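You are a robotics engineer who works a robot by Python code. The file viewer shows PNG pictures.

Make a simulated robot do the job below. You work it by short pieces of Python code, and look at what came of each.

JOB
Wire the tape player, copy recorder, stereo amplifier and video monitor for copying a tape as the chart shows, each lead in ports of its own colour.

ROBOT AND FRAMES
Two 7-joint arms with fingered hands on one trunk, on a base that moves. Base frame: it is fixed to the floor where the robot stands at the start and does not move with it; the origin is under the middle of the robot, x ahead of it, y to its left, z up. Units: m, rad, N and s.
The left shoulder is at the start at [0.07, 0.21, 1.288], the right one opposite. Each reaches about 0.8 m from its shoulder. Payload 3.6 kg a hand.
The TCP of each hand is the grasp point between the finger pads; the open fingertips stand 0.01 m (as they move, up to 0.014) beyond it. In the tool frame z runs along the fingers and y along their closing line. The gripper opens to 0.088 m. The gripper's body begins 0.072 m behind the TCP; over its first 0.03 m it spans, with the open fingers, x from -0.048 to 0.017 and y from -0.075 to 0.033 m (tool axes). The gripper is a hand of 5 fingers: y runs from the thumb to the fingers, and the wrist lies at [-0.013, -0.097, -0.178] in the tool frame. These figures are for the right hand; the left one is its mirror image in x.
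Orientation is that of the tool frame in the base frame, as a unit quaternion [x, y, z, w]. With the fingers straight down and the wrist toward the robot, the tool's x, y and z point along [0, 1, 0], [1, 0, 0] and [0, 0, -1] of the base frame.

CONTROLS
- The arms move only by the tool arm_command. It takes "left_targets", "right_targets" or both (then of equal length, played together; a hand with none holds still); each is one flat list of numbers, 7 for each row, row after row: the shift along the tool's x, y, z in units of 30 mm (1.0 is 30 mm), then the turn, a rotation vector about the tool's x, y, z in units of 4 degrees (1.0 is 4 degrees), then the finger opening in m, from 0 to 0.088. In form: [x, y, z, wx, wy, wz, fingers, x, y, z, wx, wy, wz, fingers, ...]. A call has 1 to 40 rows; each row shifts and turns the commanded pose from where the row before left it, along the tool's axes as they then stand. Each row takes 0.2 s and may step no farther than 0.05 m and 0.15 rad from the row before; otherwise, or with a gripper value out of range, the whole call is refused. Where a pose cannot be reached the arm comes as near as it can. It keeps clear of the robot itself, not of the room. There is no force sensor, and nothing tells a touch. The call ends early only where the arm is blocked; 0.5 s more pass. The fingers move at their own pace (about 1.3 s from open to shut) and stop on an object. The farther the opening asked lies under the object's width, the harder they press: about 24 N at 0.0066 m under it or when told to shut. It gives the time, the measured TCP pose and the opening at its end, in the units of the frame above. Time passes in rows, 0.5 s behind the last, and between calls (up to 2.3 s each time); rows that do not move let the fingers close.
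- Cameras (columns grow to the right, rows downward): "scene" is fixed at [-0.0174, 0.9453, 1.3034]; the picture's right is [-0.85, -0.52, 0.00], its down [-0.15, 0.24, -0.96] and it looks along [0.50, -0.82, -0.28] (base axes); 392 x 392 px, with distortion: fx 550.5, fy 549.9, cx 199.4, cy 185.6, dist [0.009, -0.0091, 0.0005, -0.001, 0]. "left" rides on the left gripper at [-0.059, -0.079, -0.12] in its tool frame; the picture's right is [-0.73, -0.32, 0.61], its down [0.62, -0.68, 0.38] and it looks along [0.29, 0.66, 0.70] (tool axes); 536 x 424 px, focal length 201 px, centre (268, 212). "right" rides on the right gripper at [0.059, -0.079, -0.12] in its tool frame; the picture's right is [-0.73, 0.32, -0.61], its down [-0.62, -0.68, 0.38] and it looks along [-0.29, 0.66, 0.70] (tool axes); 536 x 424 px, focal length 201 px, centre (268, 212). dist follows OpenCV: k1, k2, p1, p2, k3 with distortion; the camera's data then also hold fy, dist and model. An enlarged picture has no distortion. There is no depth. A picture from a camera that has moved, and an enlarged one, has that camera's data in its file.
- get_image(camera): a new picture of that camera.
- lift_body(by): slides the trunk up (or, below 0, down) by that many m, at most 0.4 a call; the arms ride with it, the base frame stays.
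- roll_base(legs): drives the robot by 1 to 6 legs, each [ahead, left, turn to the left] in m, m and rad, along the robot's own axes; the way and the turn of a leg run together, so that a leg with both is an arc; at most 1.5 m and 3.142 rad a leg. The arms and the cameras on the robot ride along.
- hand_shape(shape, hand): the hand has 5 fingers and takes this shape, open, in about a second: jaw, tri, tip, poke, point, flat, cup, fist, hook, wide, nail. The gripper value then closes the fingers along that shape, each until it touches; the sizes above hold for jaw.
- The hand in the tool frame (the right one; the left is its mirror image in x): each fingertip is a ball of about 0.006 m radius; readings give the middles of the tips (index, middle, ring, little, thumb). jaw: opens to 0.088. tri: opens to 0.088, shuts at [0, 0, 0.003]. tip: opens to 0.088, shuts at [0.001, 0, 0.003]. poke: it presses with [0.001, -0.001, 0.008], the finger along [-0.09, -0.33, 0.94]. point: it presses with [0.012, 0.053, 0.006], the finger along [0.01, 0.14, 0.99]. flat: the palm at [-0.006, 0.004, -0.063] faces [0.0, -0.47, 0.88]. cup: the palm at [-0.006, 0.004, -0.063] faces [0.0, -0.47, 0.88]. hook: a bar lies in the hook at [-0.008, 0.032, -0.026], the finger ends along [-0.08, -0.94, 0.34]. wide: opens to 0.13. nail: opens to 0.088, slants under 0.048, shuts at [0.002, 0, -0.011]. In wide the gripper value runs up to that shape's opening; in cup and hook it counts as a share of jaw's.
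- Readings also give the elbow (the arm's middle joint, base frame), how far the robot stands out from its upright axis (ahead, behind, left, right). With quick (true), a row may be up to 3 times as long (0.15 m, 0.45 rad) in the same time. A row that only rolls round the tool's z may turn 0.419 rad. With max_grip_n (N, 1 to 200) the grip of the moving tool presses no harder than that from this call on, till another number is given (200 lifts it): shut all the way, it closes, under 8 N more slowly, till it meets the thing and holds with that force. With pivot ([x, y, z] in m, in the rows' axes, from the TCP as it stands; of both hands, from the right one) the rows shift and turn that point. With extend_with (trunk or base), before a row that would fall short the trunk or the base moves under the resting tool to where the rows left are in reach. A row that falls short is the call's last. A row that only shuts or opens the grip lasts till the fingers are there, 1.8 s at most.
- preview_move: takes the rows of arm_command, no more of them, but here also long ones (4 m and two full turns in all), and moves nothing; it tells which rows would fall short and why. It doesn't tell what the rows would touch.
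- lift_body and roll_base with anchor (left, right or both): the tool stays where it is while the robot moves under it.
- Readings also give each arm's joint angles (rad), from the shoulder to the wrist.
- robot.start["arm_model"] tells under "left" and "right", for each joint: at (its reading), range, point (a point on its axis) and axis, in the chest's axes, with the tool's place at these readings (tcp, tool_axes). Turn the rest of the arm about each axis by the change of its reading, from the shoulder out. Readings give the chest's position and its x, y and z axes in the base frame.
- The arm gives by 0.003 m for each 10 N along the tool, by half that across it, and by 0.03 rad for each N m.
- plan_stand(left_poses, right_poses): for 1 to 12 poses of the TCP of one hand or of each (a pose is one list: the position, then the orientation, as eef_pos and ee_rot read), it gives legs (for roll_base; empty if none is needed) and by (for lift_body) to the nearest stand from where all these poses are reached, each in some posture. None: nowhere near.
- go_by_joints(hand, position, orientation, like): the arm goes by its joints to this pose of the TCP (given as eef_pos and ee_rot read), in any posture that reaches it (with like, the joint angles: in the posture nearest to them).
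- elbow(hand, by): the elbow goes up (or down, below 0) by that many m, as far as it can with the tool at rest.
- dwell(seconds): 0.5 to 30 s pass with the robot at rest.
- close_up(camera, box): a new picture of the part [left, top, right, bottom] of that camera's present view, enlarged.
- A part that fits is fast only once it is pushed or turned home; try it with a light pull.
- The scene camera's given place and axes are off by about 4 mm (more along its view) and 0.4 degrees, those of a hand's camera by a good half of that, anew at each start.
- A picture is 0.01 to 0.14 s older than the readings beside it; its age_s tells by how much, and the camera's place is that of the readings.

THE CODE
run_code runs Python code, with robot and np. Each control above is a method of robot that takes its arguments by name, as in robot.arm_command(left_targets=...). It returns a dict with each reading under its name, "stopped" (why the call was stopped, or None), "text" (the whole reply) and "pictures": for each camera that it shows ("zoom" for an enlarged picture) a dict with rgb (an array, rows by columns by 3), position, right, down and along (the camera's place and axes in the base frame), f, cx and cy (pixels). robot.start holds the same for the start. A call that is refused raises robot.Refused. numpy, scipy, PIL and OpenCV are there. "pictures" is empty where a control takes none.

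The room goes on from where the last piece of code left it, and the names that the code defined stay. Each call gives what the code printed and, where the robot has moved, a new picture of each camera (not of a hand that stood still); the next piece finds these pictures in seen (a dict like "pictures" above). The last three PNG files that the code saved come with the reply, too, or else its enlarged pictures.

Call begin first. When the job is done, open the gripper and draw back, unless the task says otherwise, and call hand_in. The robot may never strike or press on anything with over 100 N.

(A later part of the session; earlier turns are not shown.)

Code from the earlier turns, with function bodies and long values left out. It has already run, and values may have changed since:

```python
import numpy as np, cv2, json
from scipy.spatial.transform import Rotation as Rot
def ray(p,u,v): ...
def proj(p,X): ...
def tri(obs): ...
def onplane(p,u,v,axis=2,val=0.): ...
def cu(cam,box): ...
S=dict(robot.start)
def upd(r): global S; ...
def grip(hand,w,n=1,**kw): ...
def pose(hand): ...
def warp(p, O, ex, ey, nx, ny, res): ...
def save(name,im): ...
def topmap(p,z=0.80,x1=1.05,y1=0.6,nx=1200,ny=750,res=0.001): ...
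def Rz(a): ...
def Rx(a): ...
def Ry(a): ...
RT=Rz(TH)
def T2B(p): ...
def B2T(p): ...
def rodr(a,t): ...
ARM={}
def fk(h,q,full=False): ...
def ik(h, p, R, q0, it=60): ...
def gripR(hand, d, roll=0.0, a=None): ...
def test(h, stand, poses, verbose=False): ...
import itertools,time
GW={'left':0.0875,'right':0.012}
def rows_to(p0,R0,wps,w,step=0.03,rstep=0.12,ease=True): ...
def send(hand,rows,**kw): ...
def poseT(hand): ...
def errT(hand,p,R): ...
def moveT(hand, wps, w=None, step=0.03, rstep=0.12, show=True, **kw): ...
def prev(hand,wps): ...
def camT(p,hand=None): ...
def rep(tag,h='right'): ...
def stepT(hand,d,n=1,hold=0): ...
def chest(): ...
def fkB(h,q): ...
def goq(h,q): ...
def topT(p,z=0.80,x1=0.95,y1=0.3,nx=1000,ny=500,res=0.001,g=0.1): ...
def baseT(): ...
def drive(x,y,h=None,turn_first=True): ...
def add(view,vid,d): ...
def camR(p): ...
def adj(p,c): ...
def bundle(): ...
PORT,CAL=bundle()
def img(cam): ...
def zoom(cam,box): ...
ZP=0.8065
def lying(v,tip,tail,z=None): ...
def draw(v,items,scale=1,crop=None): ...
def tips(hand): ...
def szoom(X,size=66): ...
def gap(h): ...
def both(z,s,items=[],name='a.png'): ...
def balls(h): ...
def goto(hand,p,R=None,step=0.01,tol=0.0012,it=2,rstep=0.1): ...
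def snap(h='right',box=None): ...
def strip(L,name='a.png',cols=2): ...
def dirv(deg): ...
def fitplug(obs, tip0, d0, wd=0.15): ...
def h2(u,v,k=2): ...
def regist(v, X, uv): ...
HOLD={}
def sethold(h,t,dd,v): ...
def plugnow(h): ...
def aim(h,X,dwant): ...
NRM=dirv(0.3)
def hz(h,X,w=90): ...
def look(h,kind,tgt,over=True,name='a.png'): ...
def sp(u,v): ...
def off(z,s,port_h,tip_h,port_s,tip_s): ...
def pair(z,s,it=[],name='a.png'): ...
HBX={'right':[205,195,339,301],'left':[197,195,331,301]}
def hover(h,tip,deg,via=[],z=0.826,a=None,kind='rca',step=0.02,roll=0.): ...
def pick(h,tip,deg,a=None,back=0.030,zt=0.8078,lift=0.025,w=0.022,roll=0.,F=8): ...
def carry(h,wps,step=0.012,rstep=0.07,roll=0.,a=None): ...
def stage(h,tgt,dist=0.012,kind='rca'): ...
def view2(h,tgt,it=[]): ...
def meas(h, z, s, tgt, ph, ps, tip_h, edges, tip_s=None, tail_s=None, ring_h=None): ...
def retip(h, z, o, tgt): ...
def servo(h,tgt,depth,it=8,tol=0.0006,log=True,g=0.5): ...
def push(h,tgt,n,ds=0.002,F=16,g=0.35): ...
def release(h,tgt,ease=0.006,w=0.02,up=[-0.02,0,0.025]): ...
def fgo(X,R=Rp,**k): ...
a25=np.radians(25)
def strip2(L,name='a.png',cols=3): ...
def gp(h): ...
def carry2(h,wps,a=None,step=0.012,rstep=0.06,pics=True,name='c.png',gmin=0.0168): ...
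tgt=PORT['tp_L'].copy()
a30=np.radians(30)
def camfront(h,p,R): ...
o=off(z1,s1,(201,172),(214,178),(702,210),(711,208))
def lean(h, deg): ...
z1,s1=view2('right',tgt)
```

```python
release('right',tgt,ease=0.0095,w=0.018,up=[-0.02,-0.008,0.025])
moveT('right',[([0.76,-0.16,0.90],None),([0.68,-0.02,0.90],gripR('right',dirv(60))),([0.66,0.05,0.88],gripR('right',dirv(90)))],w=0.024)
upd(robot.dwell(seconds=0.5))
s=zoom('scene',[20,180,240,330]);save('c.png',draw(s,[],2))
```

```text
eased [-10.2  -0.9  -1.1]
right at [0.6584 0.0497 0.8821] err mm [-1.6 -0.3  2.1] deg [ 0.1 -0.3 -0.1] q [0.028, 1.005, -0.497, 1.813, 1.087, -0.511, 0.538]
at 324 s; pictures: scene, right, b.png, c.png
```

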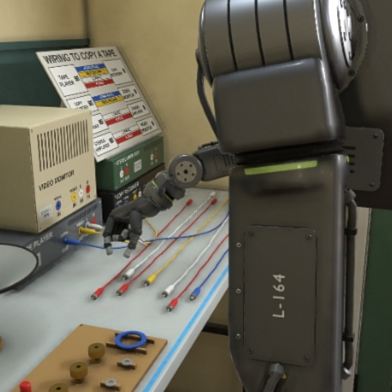

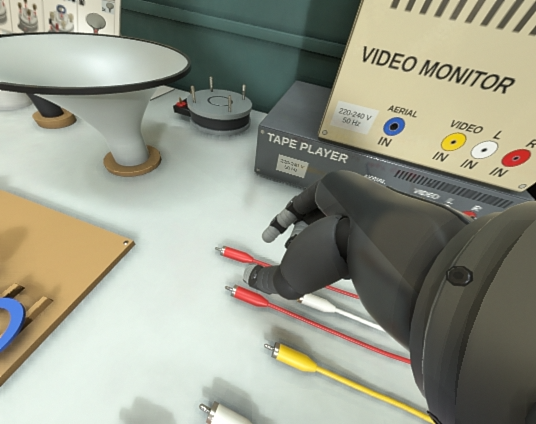

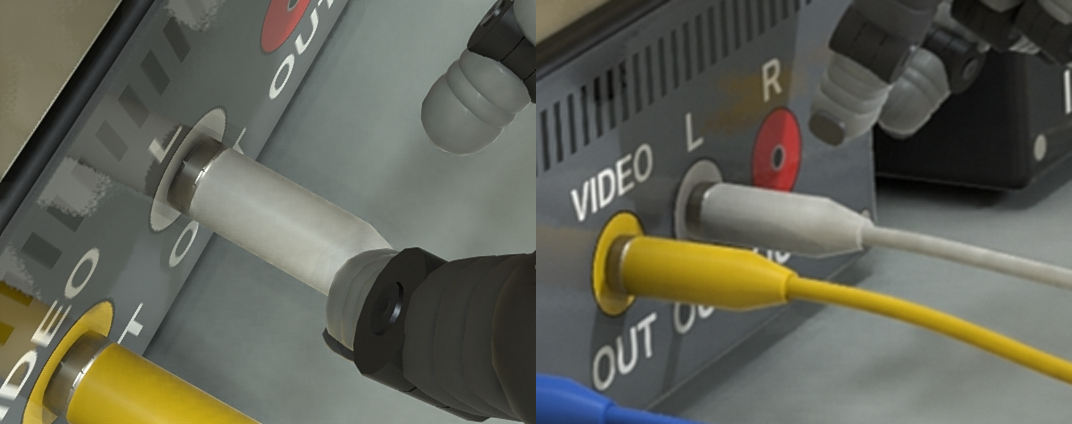

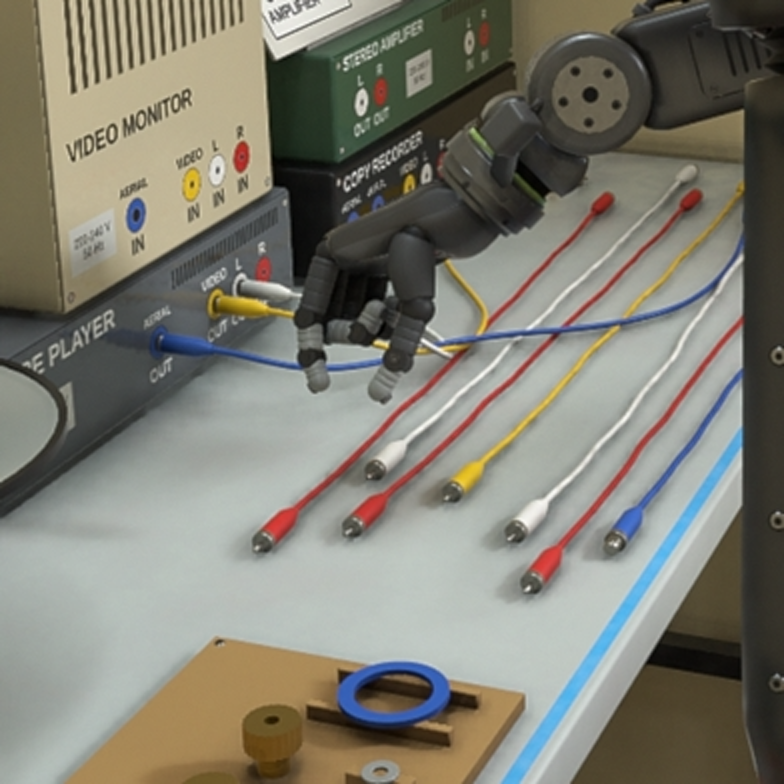

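```python
v=img('right');a,b,d=lying(v,(215.5,248.5),(254,261));lying(v,(225.5,287.5),(268,303));lying(v,(264.5,346),(317,369))
def pick(h,tip,deg,a=None,back=0.027,zt=0.8065,lift=0.02,w=0.02,roll=0.,F=6,F2=None,zh=0.8165):
    d=dirv(deg);g=np.array([tip[0],tip[1],ZP])-d*back;R=gripR(h,d,roll,a=a)
    GW[h]=w
    if np.linalg.norm(poseT(h)[0][:2]-g[:2])>0.01: moveT(h,[([g[0],g[1],max(0.84,poseT(h)[0][2]-0.02)],R),([g[0],g[1],0.828],R)],show=False,step=0.02,rstep=0.1)
    goto(h,[g[0],g[1],zh],R)
    stepT(h,[0,0,zt-poseT(h)[0][2]],n=3,hold=1);print('down',poseT(h)[0],'balls',np.array(tips(h))[:,2])
    GW[h]=0;grip(h,0.0,max_grip_n=F);upd(robot.dwell(seconds=0.8));print('shut',poseT(h)[0],gap(h),'balls',np.array(tips(h))[:,2])
    if F2: grip(h,0.0,max_grip_n=F2)
    stepT(h,[0,0,lift+0.809-zt],n=4,hold=1);print('up',poseT(h)[0],gap(h))
    p,R1=poseT(h);HOLD[h]=(R.T@(d*back+[0,0,-0.002]),R.T@d)
    z=zoom(h,HBX[h]);s=szoom(p);t,dd=plugnow(h);pair(z,s,[('pt',t)]+balls(h));return z,s
z1,s1=pick('right',a,91,a=a25,zt=0.802,F=7.9,F2=6)
```

```text
tip [0.6857 0.1083 0.8065] tail [0.6882 0.0611 0.8065] len 0.0473 dir deg 93.0
tip [0.649  0.077  0.8065] tail [0.6506 0.0312 0.8065] len 0.0459 dir deg 91.9
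tip [0.6153 0.0224 0.8065] tail [ 0.6151 -0.0253  0.8065] len 0.0477 dir deg 89.8
right at [0.6867 0.0808 0.8156] err [ 0.5 -0.6 -0.9] [0.  0.2 0.3] [0.157, 0.763, -0.604, 1.607, 0.827, -0.579, 0.527]
down [0.6859 0.0792 0.8109] balls [0.8092 0.8092]
shut [0.6887 0.0802 0.809 ] gap 19.6 open 6.6 idx [ 0.5 10.5  3.7] th [ 2.3 -8.9  2. ] balls [0.806 0.808]
up [0.6869 0.0816 0.8303] gap 20.4 open 6.8 idx [ 0.4 10.4  3.5] th [ 1.2 -9.9  2. ]
at 333 s; pictures: scene, right, a.png
```

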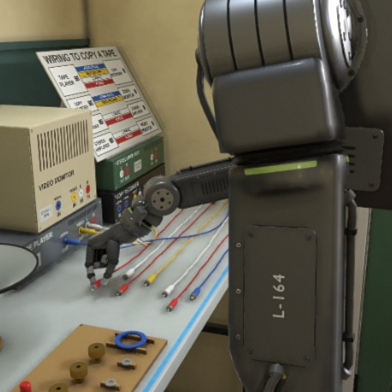

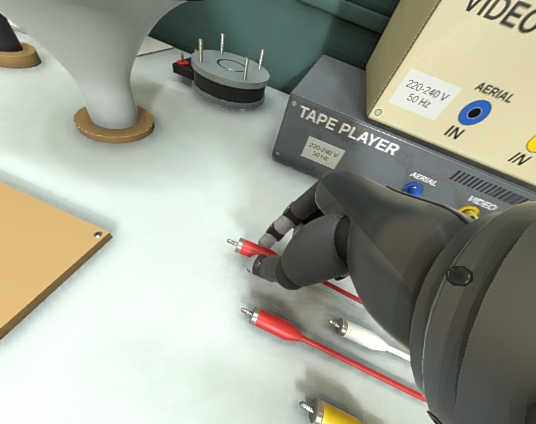

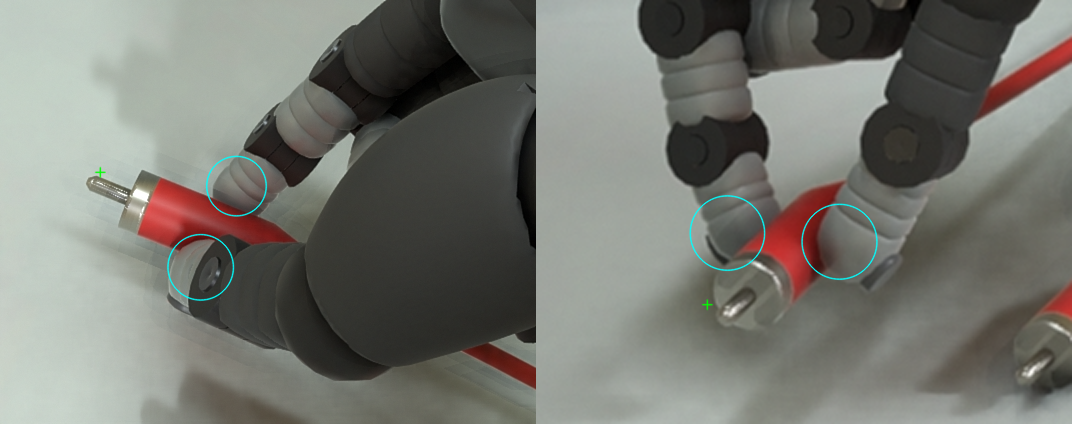

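```python
tgt=PORT['tp_R'].copy();a33=np.radians(33)
ok=carry2('right',[([0.675,0.01,0.835],70),([0.675,-0.06,0.85],45),([0.69,-0.13,0.86],22),([0.73,-0.18,0.86],5,0.1,a30),([0.78,-0.19,0.848],0,0.3,a33)],a=a25,step=0.016,rstep=0.08)
if ok:
    z1=zoom('right',[180,205,294,295]);s1=szoom(tgt+[-0.04,0,0]);pair(z1,s1)
```

```text
[0.6759 0.0099 0.8335] 70 gap 19.7 open 6.2  [-0.084, 0.761, -0.309, 1.745, 0.489, -0.667, 0.946]
[ 0.6743 -0.0606  0.8517] 45 gap 18.9 open 6.2  [-0.185, 0.609, -0.047, 1.812, 0.197, -0.888, 1.246]
[ 0.6891 -0.1292  0.8605] 22 gap 20.1 open 6.2  [-0.086, 0.499, 0.068, 1.724, -0.012, -1.077, 1.457]
[ 0.7305 -0.1808  0.8565] 5 gap 20.1 open 6.2  [0.134, 0.424, 0.143, 1.456, -0.08, -1.101, 1.599]
[ 0.7807 -0.1882  0.8511] 0 gap 20.4 open 4.1  [0.349, 0.414, 0.164, 1.164, 0.051, -1.031, 1.614]
at 342 s; pictures: scene, right, c.png, a.png
```

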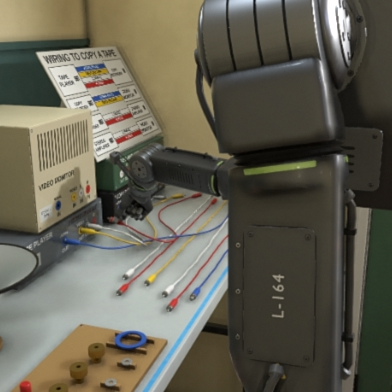

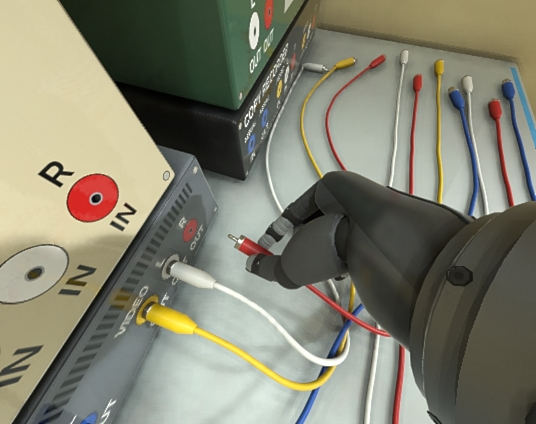

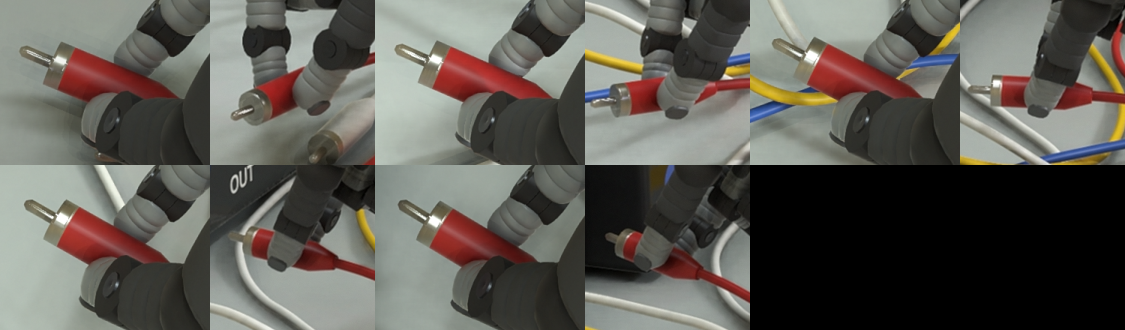

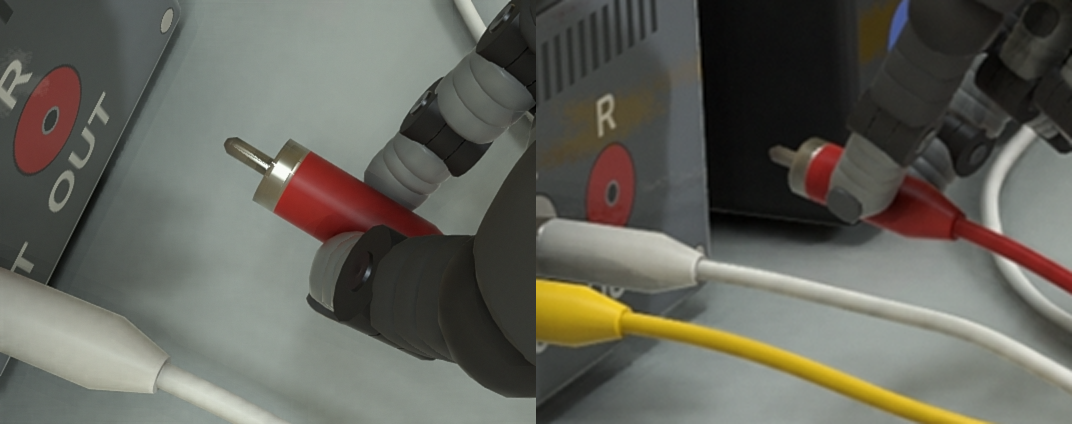

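```python
zz,ss,t,dd=meas('right',z1,s1,tgt,(50,118),(613,190),(226,141),[(310,152),(420,214),(273,211),(320,241)],(771,152),(958,226))
pair(zz,ss,[('rca',t,dd)],'b.png')
def camfront(h,p,R):
    C=R@np.array([[-0.73,0.32,-0.61],[-0.62,-0.68,0.38],[-0.29,0.66,0.70]]).T
    c=p+R@np.array([0.059,-0.079,-0.12]);return max((c+C@np.array([i,j,k]))[0] for i in(-.0125,.0125) for j in(-.0125,.0125) for k in(0.002,-0.025))
for pit,yaw in((0,0),(6,0),(8,-4),(10,-4)):
    dw=np.cos(np.radians(pit))*dirv(yaw)+[0,0,np.sin(np.radians(pit))]
    p1,R1=aim('right',tgt,dw);print(pit,yaw,'camera front at touch',camfront('right',p1,R1),R1[:,2])
```

```text
tip [ 0.8109 -0.1922  0.8527] yaw -9.1 pitch 9.7 maxres 1.4
offset [ 34.9   3.9 -11. ] axis-mid [ 0.  -0.6 -0.9]
0 0 camera front at touch 0.8357342208707462 [ 0.3658  0.3176 -0.8748]
6 0 camera front at touch 0.8197398544471615 [ 0.4543  0.3106 -0.8349]
8 -4 camera front at touch 0.8165627943648854 [ 0.5034  0.2835 -0.8162]
10 -4 camera front at touch 0.8113050406102053 [ 0.5315  0.2801 -0.7994]
at 342 s; pictures: b.png
```

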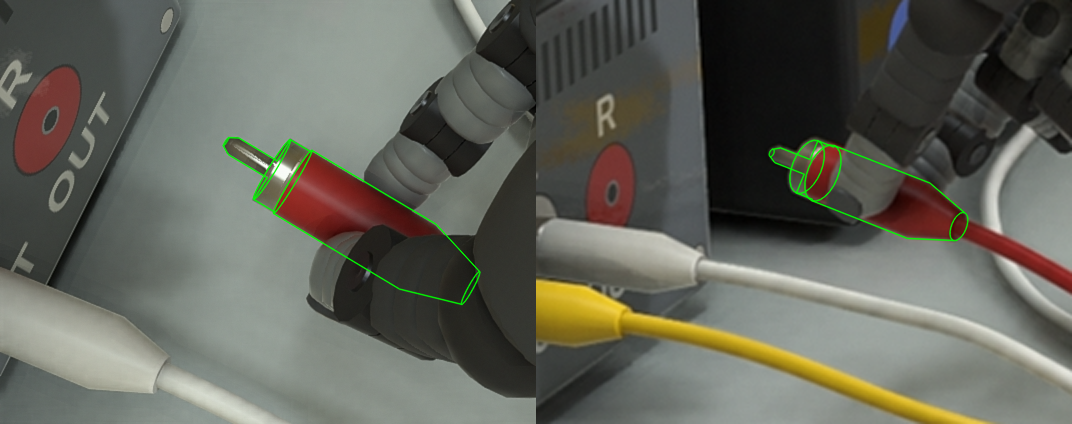

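```python
def dwv(pit,yaw): return np.cos(np.radians(pit))*dirv(yaw)+[0,0,np.sin(np.radians(pit))]
def stage(h,tgt,dist=0.006,dw=None):
    p1,R1=aim(h,tgt-NRM*dist,NRM if dw is None else dw);print('camera front at touch',round(camfront(h,p1,R1)+dist,4))
    p0=poseT(h)[0]
    if p1[0]-p0[0]>0.015: moveT(h,[(p1-NRM*0.012,R1)],step=0.008,rstep=0.06,show=False)
    goto(h,p1,R1,step=0.006,it=1);upd(robot.dwell(seconds=0.5))
    return view2(h,tgt)
z1,s1=stage('right',tgt,0.006,dwv(3,-2))
```

```text
camera front at touch 0.8288
right at [ 0.8098 -0.191   0.8421] err [ 0.4 -2.9 -1.6] [-0.3 -0.1  0.1] [0.562, 0.436, 0.075, 0.859, 0.099, -0.997, 1.435]
pred off [5.7 3.1 1.6] gap 20.4 open 3.8 idx [1.1 9.9 4.4] th [  1.8 -10.5   3.2]
at 346 s; pictures: scene, right, a.png
```

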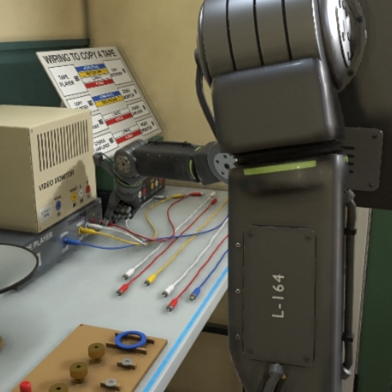

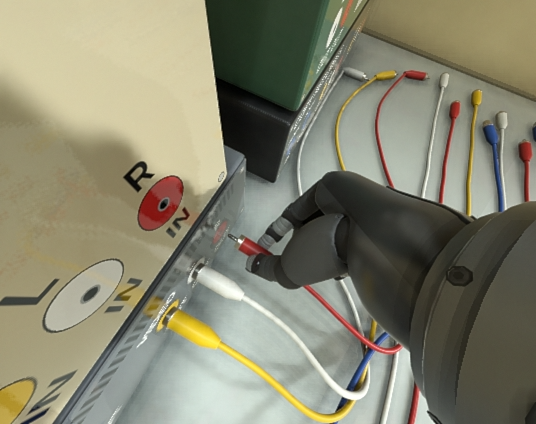

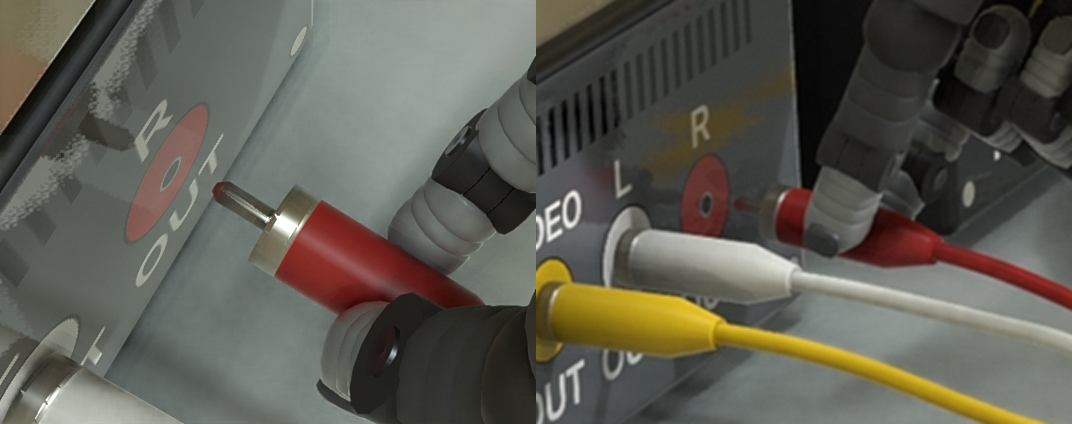

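```python
o=off(z1,s1,(171,173),(214,186),(707,203),(734,203));retip('right',z1,o,tgt)
servo('right',tgt,-0.002)
z1,s1=view2('right',tgt)
```

```text
port [ 0.8457 -0.1891  0.8409] [0.0001, 0.0001] tip [ 0.8399 -0.1902  0.8412] [0.0003, 0.0003] offset mm [ 5.9  1.1 -0.3]
 cmd [ 3.9  1.  -0.3] off [ 2.6 -2.5 -0.7]
 cmd [ 0.3 -1.3 -0.4] off [ 2.1 -0.9 -0.5]
 cmd [ 0.  -0.4 -0.3] off [ 2.2  0.5 -0.3]
 cmd [ 0.1  0.3 -0.2] off [ 1.8 -0.8  0.6]
 cmd [-0.1 -0.4  0.3] off [ 1.7 -0.3  0.6]
 cmd [-0.2 -0.1  0.3] off [ 2.2 -0.9  0.7]
 cmd [ 0.1 -0.4  0.3] off [2.3 1.3 1. ]
 cmd [0.2 0.7 0.5] off [1.7 1.  1. ]
pred off [1.7 1.  1. ] gap 20.4 open 3.8 idx [1.1 9.9 4.4] th [  1.8 -10.5   3.2]
at 351 s; pictures: scene, right, a.png
```

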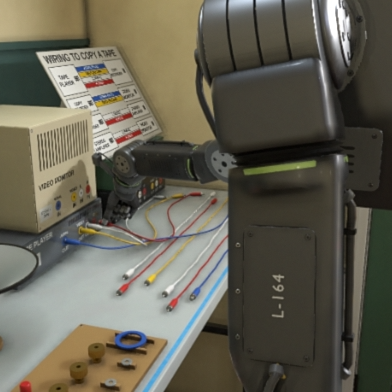

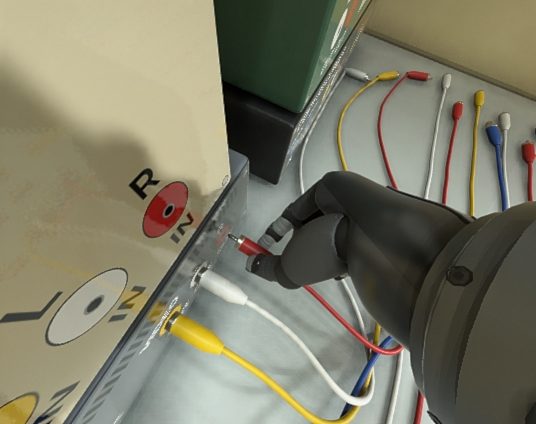

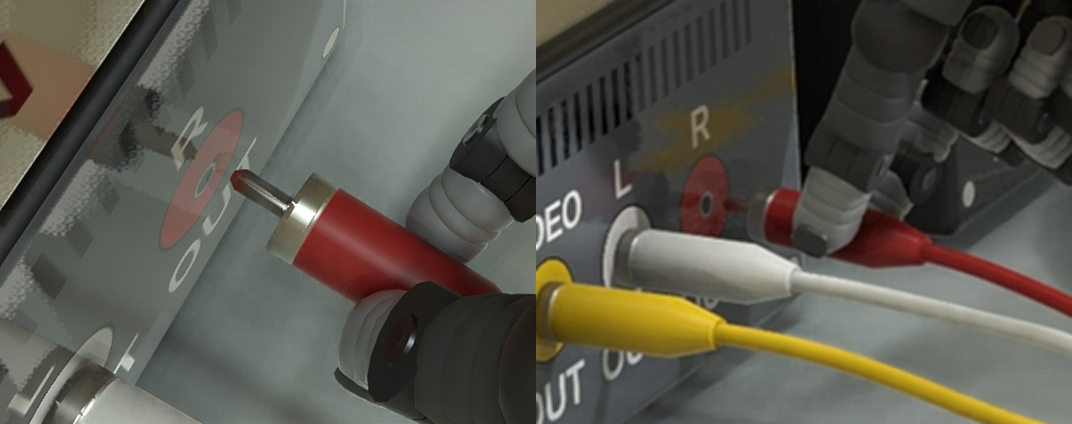

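```python
o=off(z1,s1,(207,180),(231,174),(707,203),(724,204));retip('right',z1,o,tgt)
def servo(h,tgt,depth,it=7,tol=0.0007,log=True):
    k=0
    for i in range(it):
        e=tgt+NRM*depth-plugnow(h)[0]
        if np.hypot(e[1],e[2])<tol and abs(e[0])<0.0012: break
        if np.linalg.norm(e)>0.0035: g=np.array([1,.7,.7])
        else: g=max(0.25,1/(k+1.7));k+=1
        stepT(h,e*g,n=max(1,int(np.linalg.norm(e)/0.003)),hold=1)
        if log: print(' off',np.round((tgt-plugnow(h)[0])*1000,1),end='')
    print()
servo('right',tgt,-0.002)
z1,s1=view2('right',tgt)
```

```text
port [ 0.8455 -0.189   0.841 ] [0.0002, 0.0002] tip [ 0.8432 -0.1914  0.8402] [0.0, 0.0] offset mm [2.3 2.5 0.8]
 off [ 2.2  1.  -2. ] off [ 3.2  0.4 -0.3]
pred off [ 3.2  0.4 -0.3] gap 20.4 open 3.8 idx [1.1 9.9 4.4] th [  1.8 -10.5   3.2]
at 352 s; pictures: scene, a.png
```

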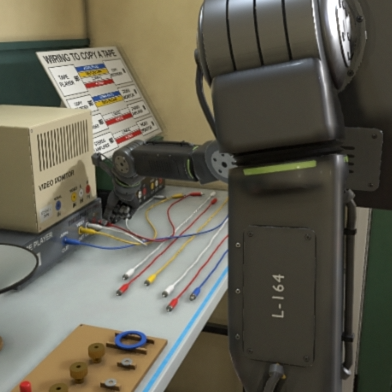

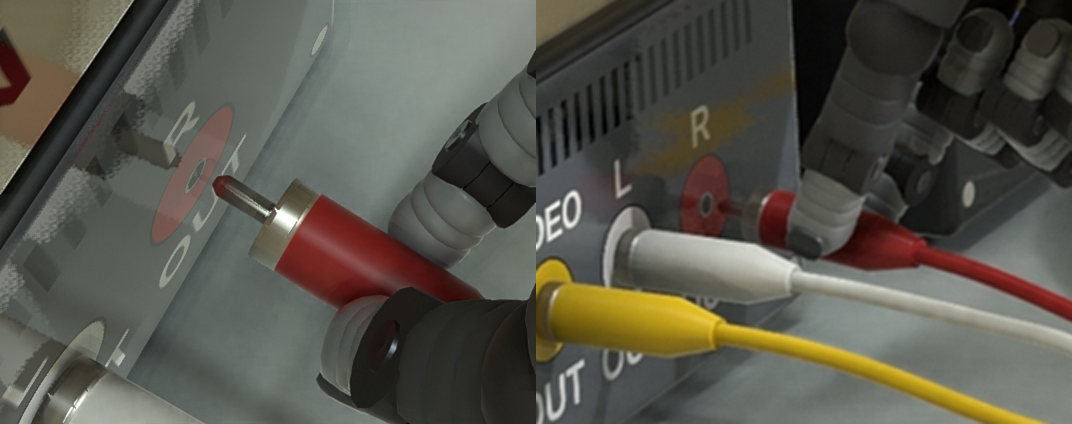

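```python
def enter(h,z,s,tgt,ph,th,ps,ts,depth=0.003):
    o=off(z,s,ph,th,ps,ts);retip(h,z,o,tgt)
    stepT(h,NRM*(o[0]+depth)+[0,0.6*o[1],0.6*o[2]],n=3,hold=2)
    return view2(h,tgt)
z1,s1=enter('right',z1,s1,tgt,(197,175),(214,179),(707,203),(718,205))
```

```text
port [ 0.8456 -0.1888  0.841 ] [0.0001, 0.0001] tip [ 0.8434 -0.1895  0.8406] [0.0001, 0.0001] offset mm [2.1 0.7 0.4]
pred off [-2.7 -0.2  0.1] gap 20.4 open 6.2 idx [1.1 9.9 4.4] th [  1.8 -10.5   3.2]
at 354 s; pictures: scene, right, a.png
```

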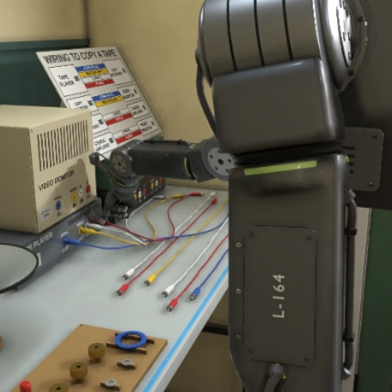

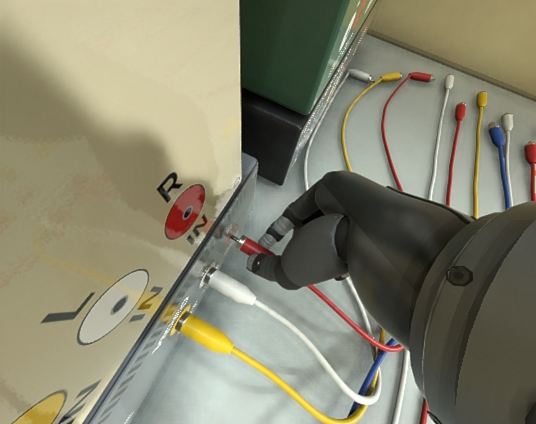

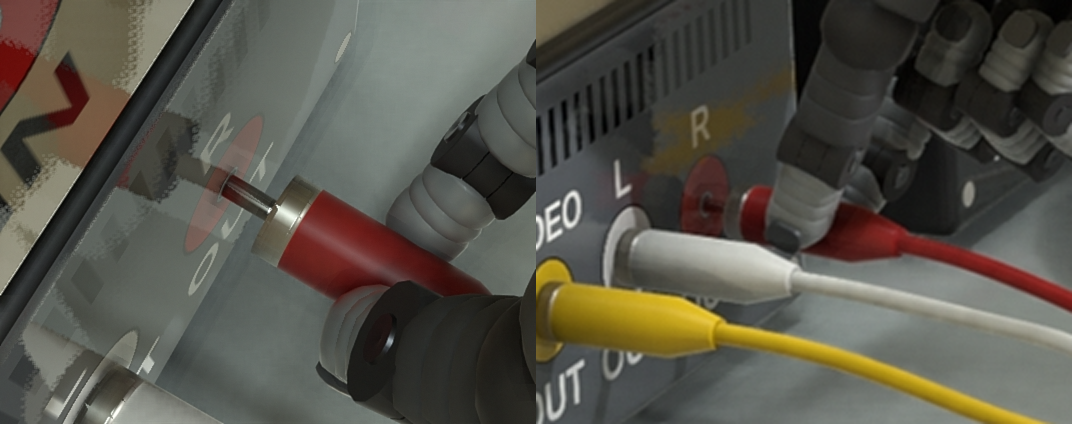

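```python
def square(h,s=0.027):
    t,dd=plugnow(h);p,R=poseT(h);t2=t-dd*s+NRM*s;HOLD[h]=(R.T@(t2-p),R.T@NRM)
square('right')
push('right',tgt,1,F=None,g=0.5)
push('right',tgt,1,F=14,g=0.5)
lean('right',5);print('cam',camfront('right',*poseT('right')))
push('right',tgt,5,F=17);print('cam',camfront('right',*poseT('right')))
z1,s1=view2('right',tgt)
```

```text
off [-4.7 -1.1 -0.4] gap 18.9 
 off [-6.   0.2  0.1] gap 18.7 
tool z [ 0.4954  0.2916 -0.8183]
cam 0.8230635665793494
 off [-7.1 -0.4  0.6] gap 17.7 
 off [-7.6 -0.2  0.4] gap 17.7 
 off [-9.   0.2  0.7] gap 17.7 
 off [-12.3   1.1  -0.8] gap 19.0 
 off [-12.6   1.3  -0.9] gap 19.0 
cam 0.8299690244969042
pred off [-12.6   1.3  -0.9] gap 19.0 open 4.9 idx [1.6 9.2 4. ] th [ 0.9 -9.6  1.6]
at 361 s; pictures: scene, right, a.png
```

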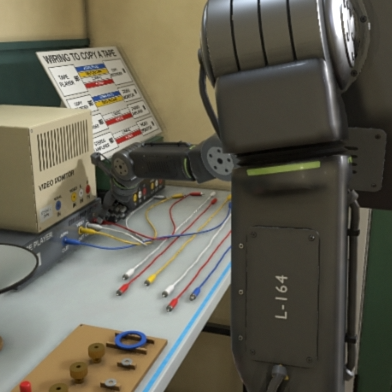

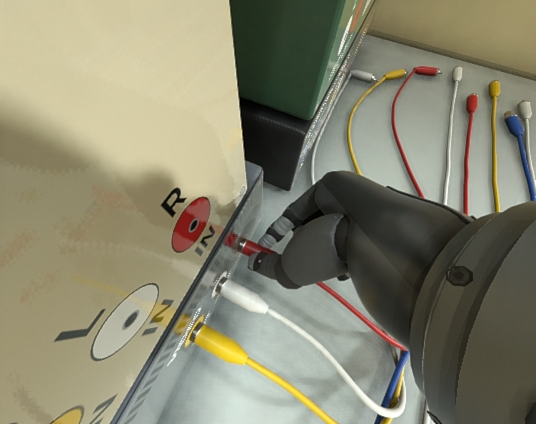

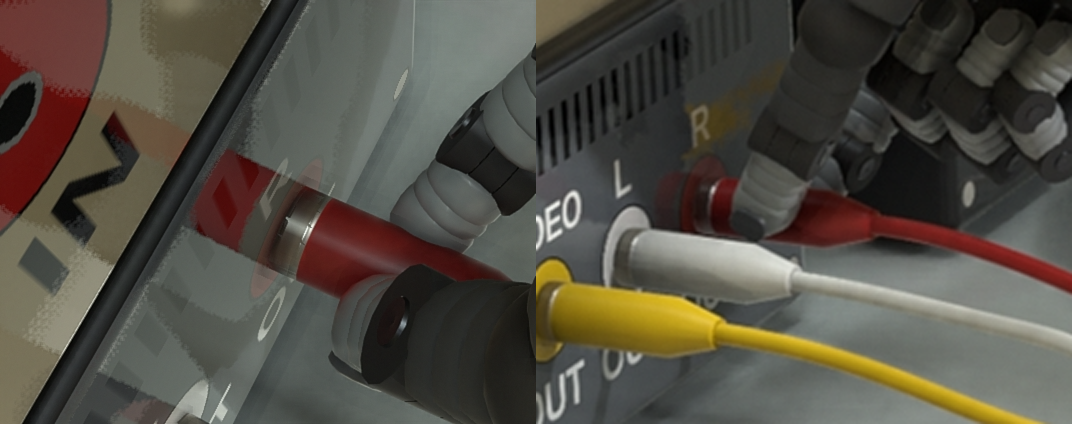

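```python
release('right',tgt,ease=0.009,w=0.018,up=[-0.02,-0.008,0.025])
Rv=gripR('right',dirv(-10),a=np.radians(10))
moveT('right',[([0.75,-0.18,0.91],None),([0.62,-0.20,0.97],gripR('right',dirv(30),a=np.radians(15)))],w=0.024)
upd(robot.dwell(seconds=0.5))
v=img('right');save('a.png',topT(v,0.803,0.88,0.1,1000,520,0.0008,0.05))
s=zoom('scene',[50,170,240,320]);save('c.png',draw(s,[],2))
```

```text
eased [-9.6 -1.5  0.9]
right at [ 0.6224 -0.2012  0.9699] err mm [ 2.4 -1.2 -0.1] deg [ 0.1 -0.3 -0. ] q [-0.368, 0.885, 0.361, 2.002, 0.436, -1.274, 1.288]
at 368 s; pictures: scene, right, b.png, a.png, c.png
```

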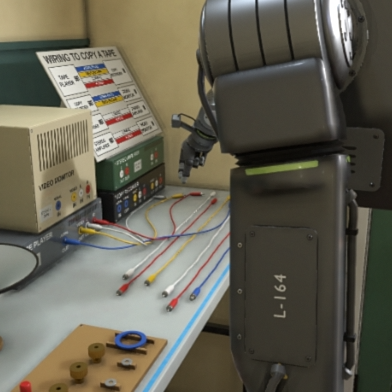

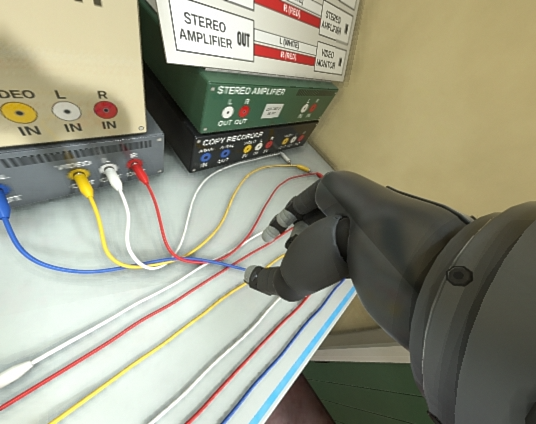

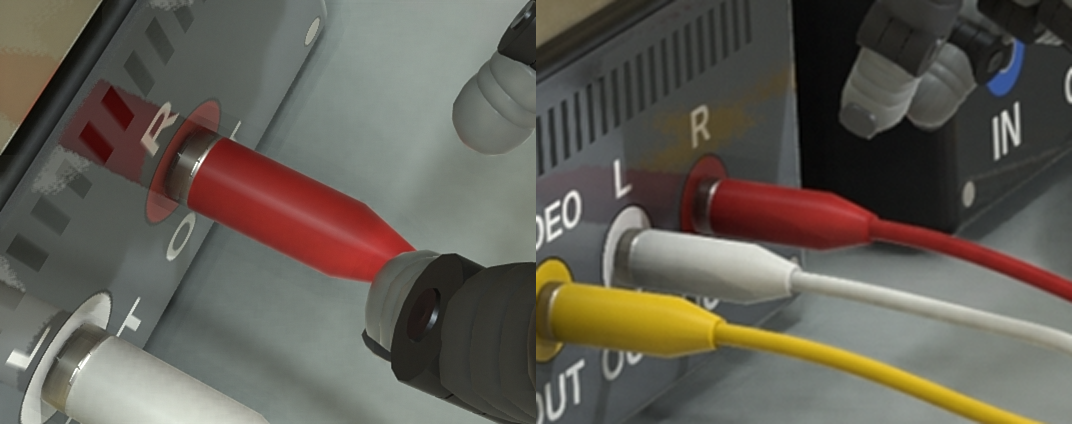

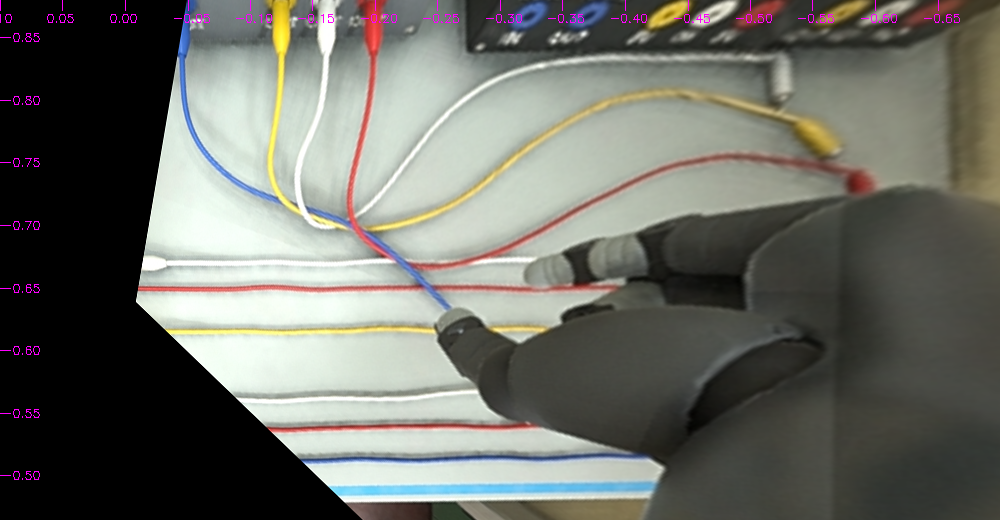

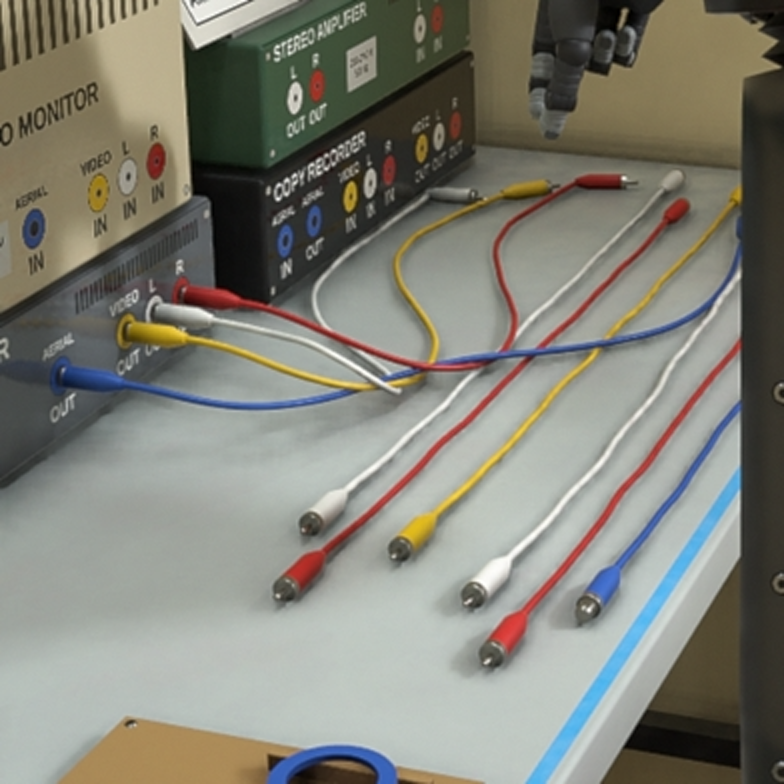

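```python
def G(deg,a,roll=0.): return gripR('right',dirv(deg),roll,a=np.radians(a))
poses=[([0.51,-0.56,0.81],G(90,-25)),([0.585,-0.46,0.81],G(90,-20)),([0.77,-0.55,0.81],G(50,10)),([0.81,-0.52,0.81],G(0,30)),
([0.72,-0.33,0.81],G(180,-20)),([0.72,-0.45,0.81],G(180,-20)),([0.72,-0.3,0.81],G(0,28)),([0.81,-0.296,0.84],G(0,32,0.2)),([0.81,-0.46,0.84],G(0,32,0.3)),([0.81,-0.58,0.84],G(0,32,0.3)),([0.81,-0.33,0.93],G(0,32,0.3))]
res=[]
for st in itertools.product((0.14,0.22),(0.1,0.0,-0.1,-0.2),(-0.3,0,0.3),(1.29,)):
    o=test('right',st,poses);res.append((np.sort(o)[:3].mean(),st,o))
res.sort(key=lambda r:-r[0])
for r in res[:10]: print(r[1],np.round(r[2],2))
```

```text
(0.14, -0.1, 0.3, 1.29) [0.54 0.5  0.82 0.59 0.53 0.29 0.23 0.3  0.35 0.57 0.17]
(0.22, 0.0, 0, 1.29) [0.84 0.73 0.68 0.68 0.42 0.13 0.27 0.27 0.4  0.32 0.07]
(0.14, -0.2, 0.3, 1.29) [0.28 0.22 0.58 0.48 0.71 0.49 0.13 0.22 0.31 0.37 0.1 ]
(0.22, -0.1, 0.3, 1.29) [0.36 0.37 0.8  0.49 0.71 0.39 0.19 0.2  0.24 0.42 0.05]
(0.22, 0.0, 0.3, 1.29) [ 0.47  0.62  0.89  0.62  0.44  0.17  0.29  0.27  0.38  0.7  -0.  ]
(0.22, -0.1, 0, 1.29) [0.55 0.43 0.68 0.5  0.59 0.38 0.17 0.2  0.29 0.44 0.03]
(0.22, -0.1, -0.3, 1.29) [0.62 0.42 0.71 0.28 0.49 0.28 0.14 0.19 0.39 0.33 0.02]
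(0.22, -0.2, 0.3, 1.29) [0.14 0.18 0.52 0.39 0.88 0.64 0.08 0.14 0.22 0.25 0.  ]
(0.22, -0.2, 0, 1.29) [ 0.3   0.25  0.47  0.37  0.72  0.56  0.06  0.12  0.23  0.3  -0.  ]
(0.14, -0.2, 0, 1.29) [ 0.34  0.23  0.61 -0.    0.59  0.43  0.09 -0.    0.37  0.52  0.07]
at 368 s; pictures: none, as the robot has not moved
```

```python
moveT('right',[([0.64,-0.04,0.97],G(30,20))])
print(S['stands out'],B2T(S['right_elbow']),B2T(S['left_elbow']))
```

```text
right at [ 0.639  -0.0427  0.9698] err mm [-1.  -2.7 -0.2] deg [-0.1 -0.  -0. ] q [0.408, 1.292, -0.892, 2.258, 0.333, -1.41, 2.201]
[0.457, 0.267, 0.389, 0.572] [ 0.3299 -0.2003  1.1962] [0.244  0.5693 0.9889]
at 370 s; pictures: scene, right
```

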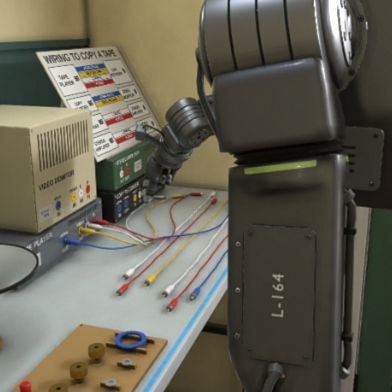

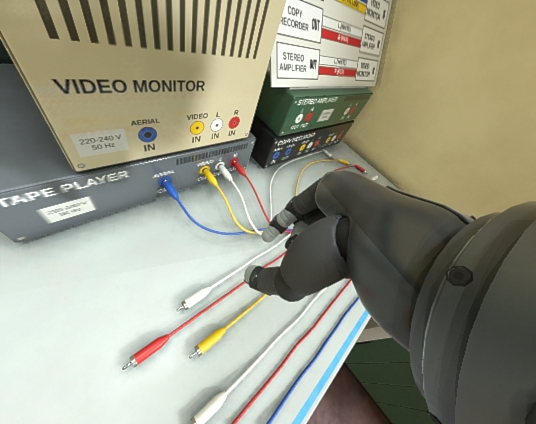

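```python
r=upd(robot.elbow(hand='right',by=-0.15));print(S['stands out'],B2T(S['right_elbow']),S['right_joint angles'])
drive(0.14,0.1,0)
drive(0.14,-0.08,0.3)
print(poseT('right')[0],B2T(S['right_elbow']))
```

```text
[0.458, 0.267, 0.389, 0.572] [ 0.3302 -0.2009  1.1975] [0.408, 1.293, -0.89, 2.257, 0.335, -1.407, 2.197]
base [ 0.1408  0.1018 -0.0019] [0.458, 0.267, 0.389, 0.571]
base [ 0.1357 -0.0799  0.2961] [0.457, 0.267, 0.389, 0.573]
[ 0.6554 -0.2773  0.9692] [ 0.4067 -0.5181  1.2008]
at 375 s; pictures: scene, right, left
```

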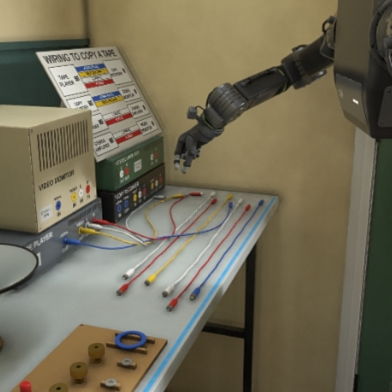

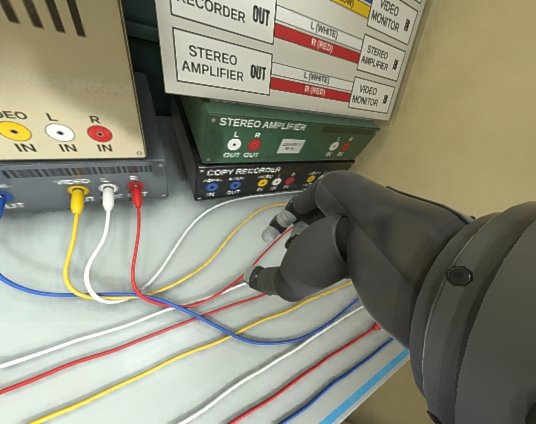

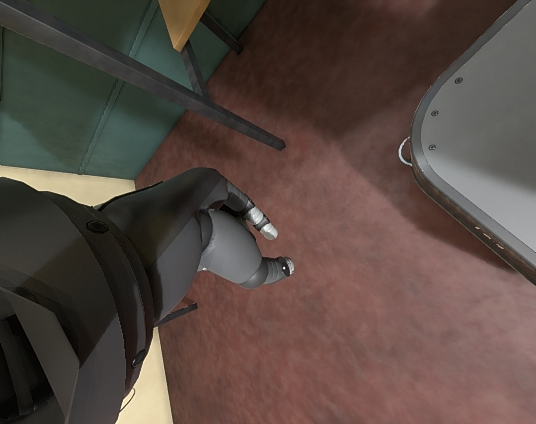

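```python
def eb(): print('elbow',B2T(S['right_elbow']),S['right_joint angles'])
moveT('right',[([0.66,-0.28,0.93],G(55,32))]);eb()
r=upd(robot.elbow(hand='right',by=-0.15));eb()
```

```text
right at [ 0.6598 -0.2796  0.9318] err mm [-0.2  0.4  1.8] deg [-0.   0.2  0.1] q [0.234, 1.372, -0.929, 2.159, 0.044, -0.965, 2.421]
elbow [ 0.3852 -0.5334  1.2132] [0.234, 1.372, -0.929, 2.159, 0.044, -0.965, 2.421]
elbow [ 0.2759 -0.4699  1.0651] [-0.354, 0.721, 0.037, 2.155, 0.159, -1.044, 1.56]
at 378 s; pictures: scene, right
```

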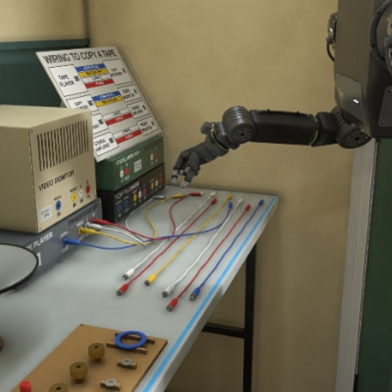

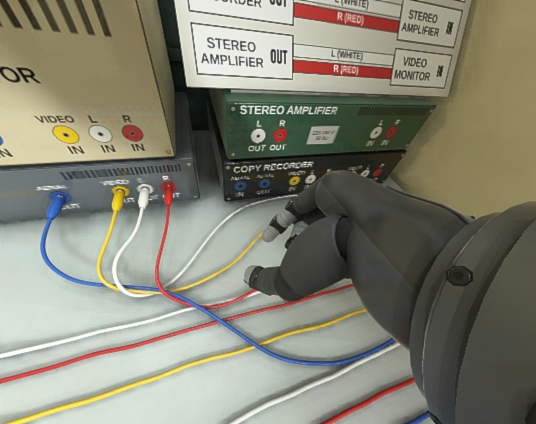

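```python
drive(0.15,-0.02,0.25)
def elbow_ok(E): return E[1]>(-0.485 if E[0]<0.34 else -0.565)
def predict(wps,h='right'):
    # rough guess of the posture along the way: least joint motion
    o,C=chest();q=np.array(S[h+'_joint angles']);p0,R0=poseT(h);out=[];lo,hi=ARM[h]['rng'].T
    for p1,R1 in wps:
        p1=np.array(p1,float);rv=Rot.from_matrix(R0.T@R1).as_rotvec();n=max(2,int(max(np.linalg.norm(p1-p0)/0.02,np.linalg.norm(rv)/0.08)))
        for k in range(1,n+1):
            p=p0+(p1-p0)*k/n;R=R0@Rot.from_rotvec(rv*k/n).as_matrix()
            q,e,mg=ik(h,C.T@(T2B(p)-o),C.T@RT@R,q,it=5)
        E=B2T(o+C@fk(h,q,True)[2][3]);print('  pred',np.round(p1,3),'q',np.round(q,2),'err %.3f'%e,'elbow',np.round(E,2),'' if elbow_ok(E) else 'ELBOW!');p0,R0=p1,R1
def gmove(wps,w=None,step=0.025,rstep=0.1,seg=0.07,h='right'):
    # move in short pieces and stop if the elbow nears the wall
    p0,R0=poseT(h)
    for p1,R1 in wps:
        p1=np.array(p1,float);R1=R0 if R1 is None else R1
        rv=Rot.from_matrix(R0.T@R1).as_rotvec();n=max(1,int(np.ceil(max(np.linalg.norm(p1-p0)/seg,np.linalg.norm(rv)/0.45))))
        for k in range(1,n+1):
            r=moveT(h,[(p0+(p1-p0)*k/n,R0@Rot.from_rotvec(rv*k/n).as_matrix())],w=w,step=step,rstep=rstep,show=False)
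            E=B2T(S[h+'_elbow'])
            if r['stopped'] or not elbow_ok(E): eb();raise RuntimeError('guard')
        p0,R0=p1,R1
    e,er=errT(h,p1,R1);print('at',poseT(h)[0],np.round(e*1000,1),np.round(np.degrees(er),1),end=' ');eb()
wp=[([0.67,-0.33,0.89],G(0,30))]
predict(wp);gmove(wp)
upd(robot.dwell(seconds=0.5))
v=img('right');z=zoom('right',[200,20,520,200])
save('a.png',topT(z,ZP,0.86,-0.40,560,800,0.0005,0.02))
save('b.png',z['rgb'])
```

```text
base [ 0.154  -0.0201  0.2451] [0.463, 0.267, 0.389, 0.49]
  pred [ 0.67 -0.33  0.89] q [-0.11  0.23  0.15  1.92 -0.48 -1.41  1.87] err 0.023 elbow [ 0.28 -0.28  0.99] 
at [ 0.6694 -0.3296  0.8903] [-0.6  0.4  0.3] [ 0.1 -0.3 -0.2] elbow [ 0.2809 -0.2449  0.9834] [-0.103, 0.105, 0.241, 1.932, -0.55, -1.408, 1.766]
at 385 s; pictures: scene, right, left, a.png, b.png
```

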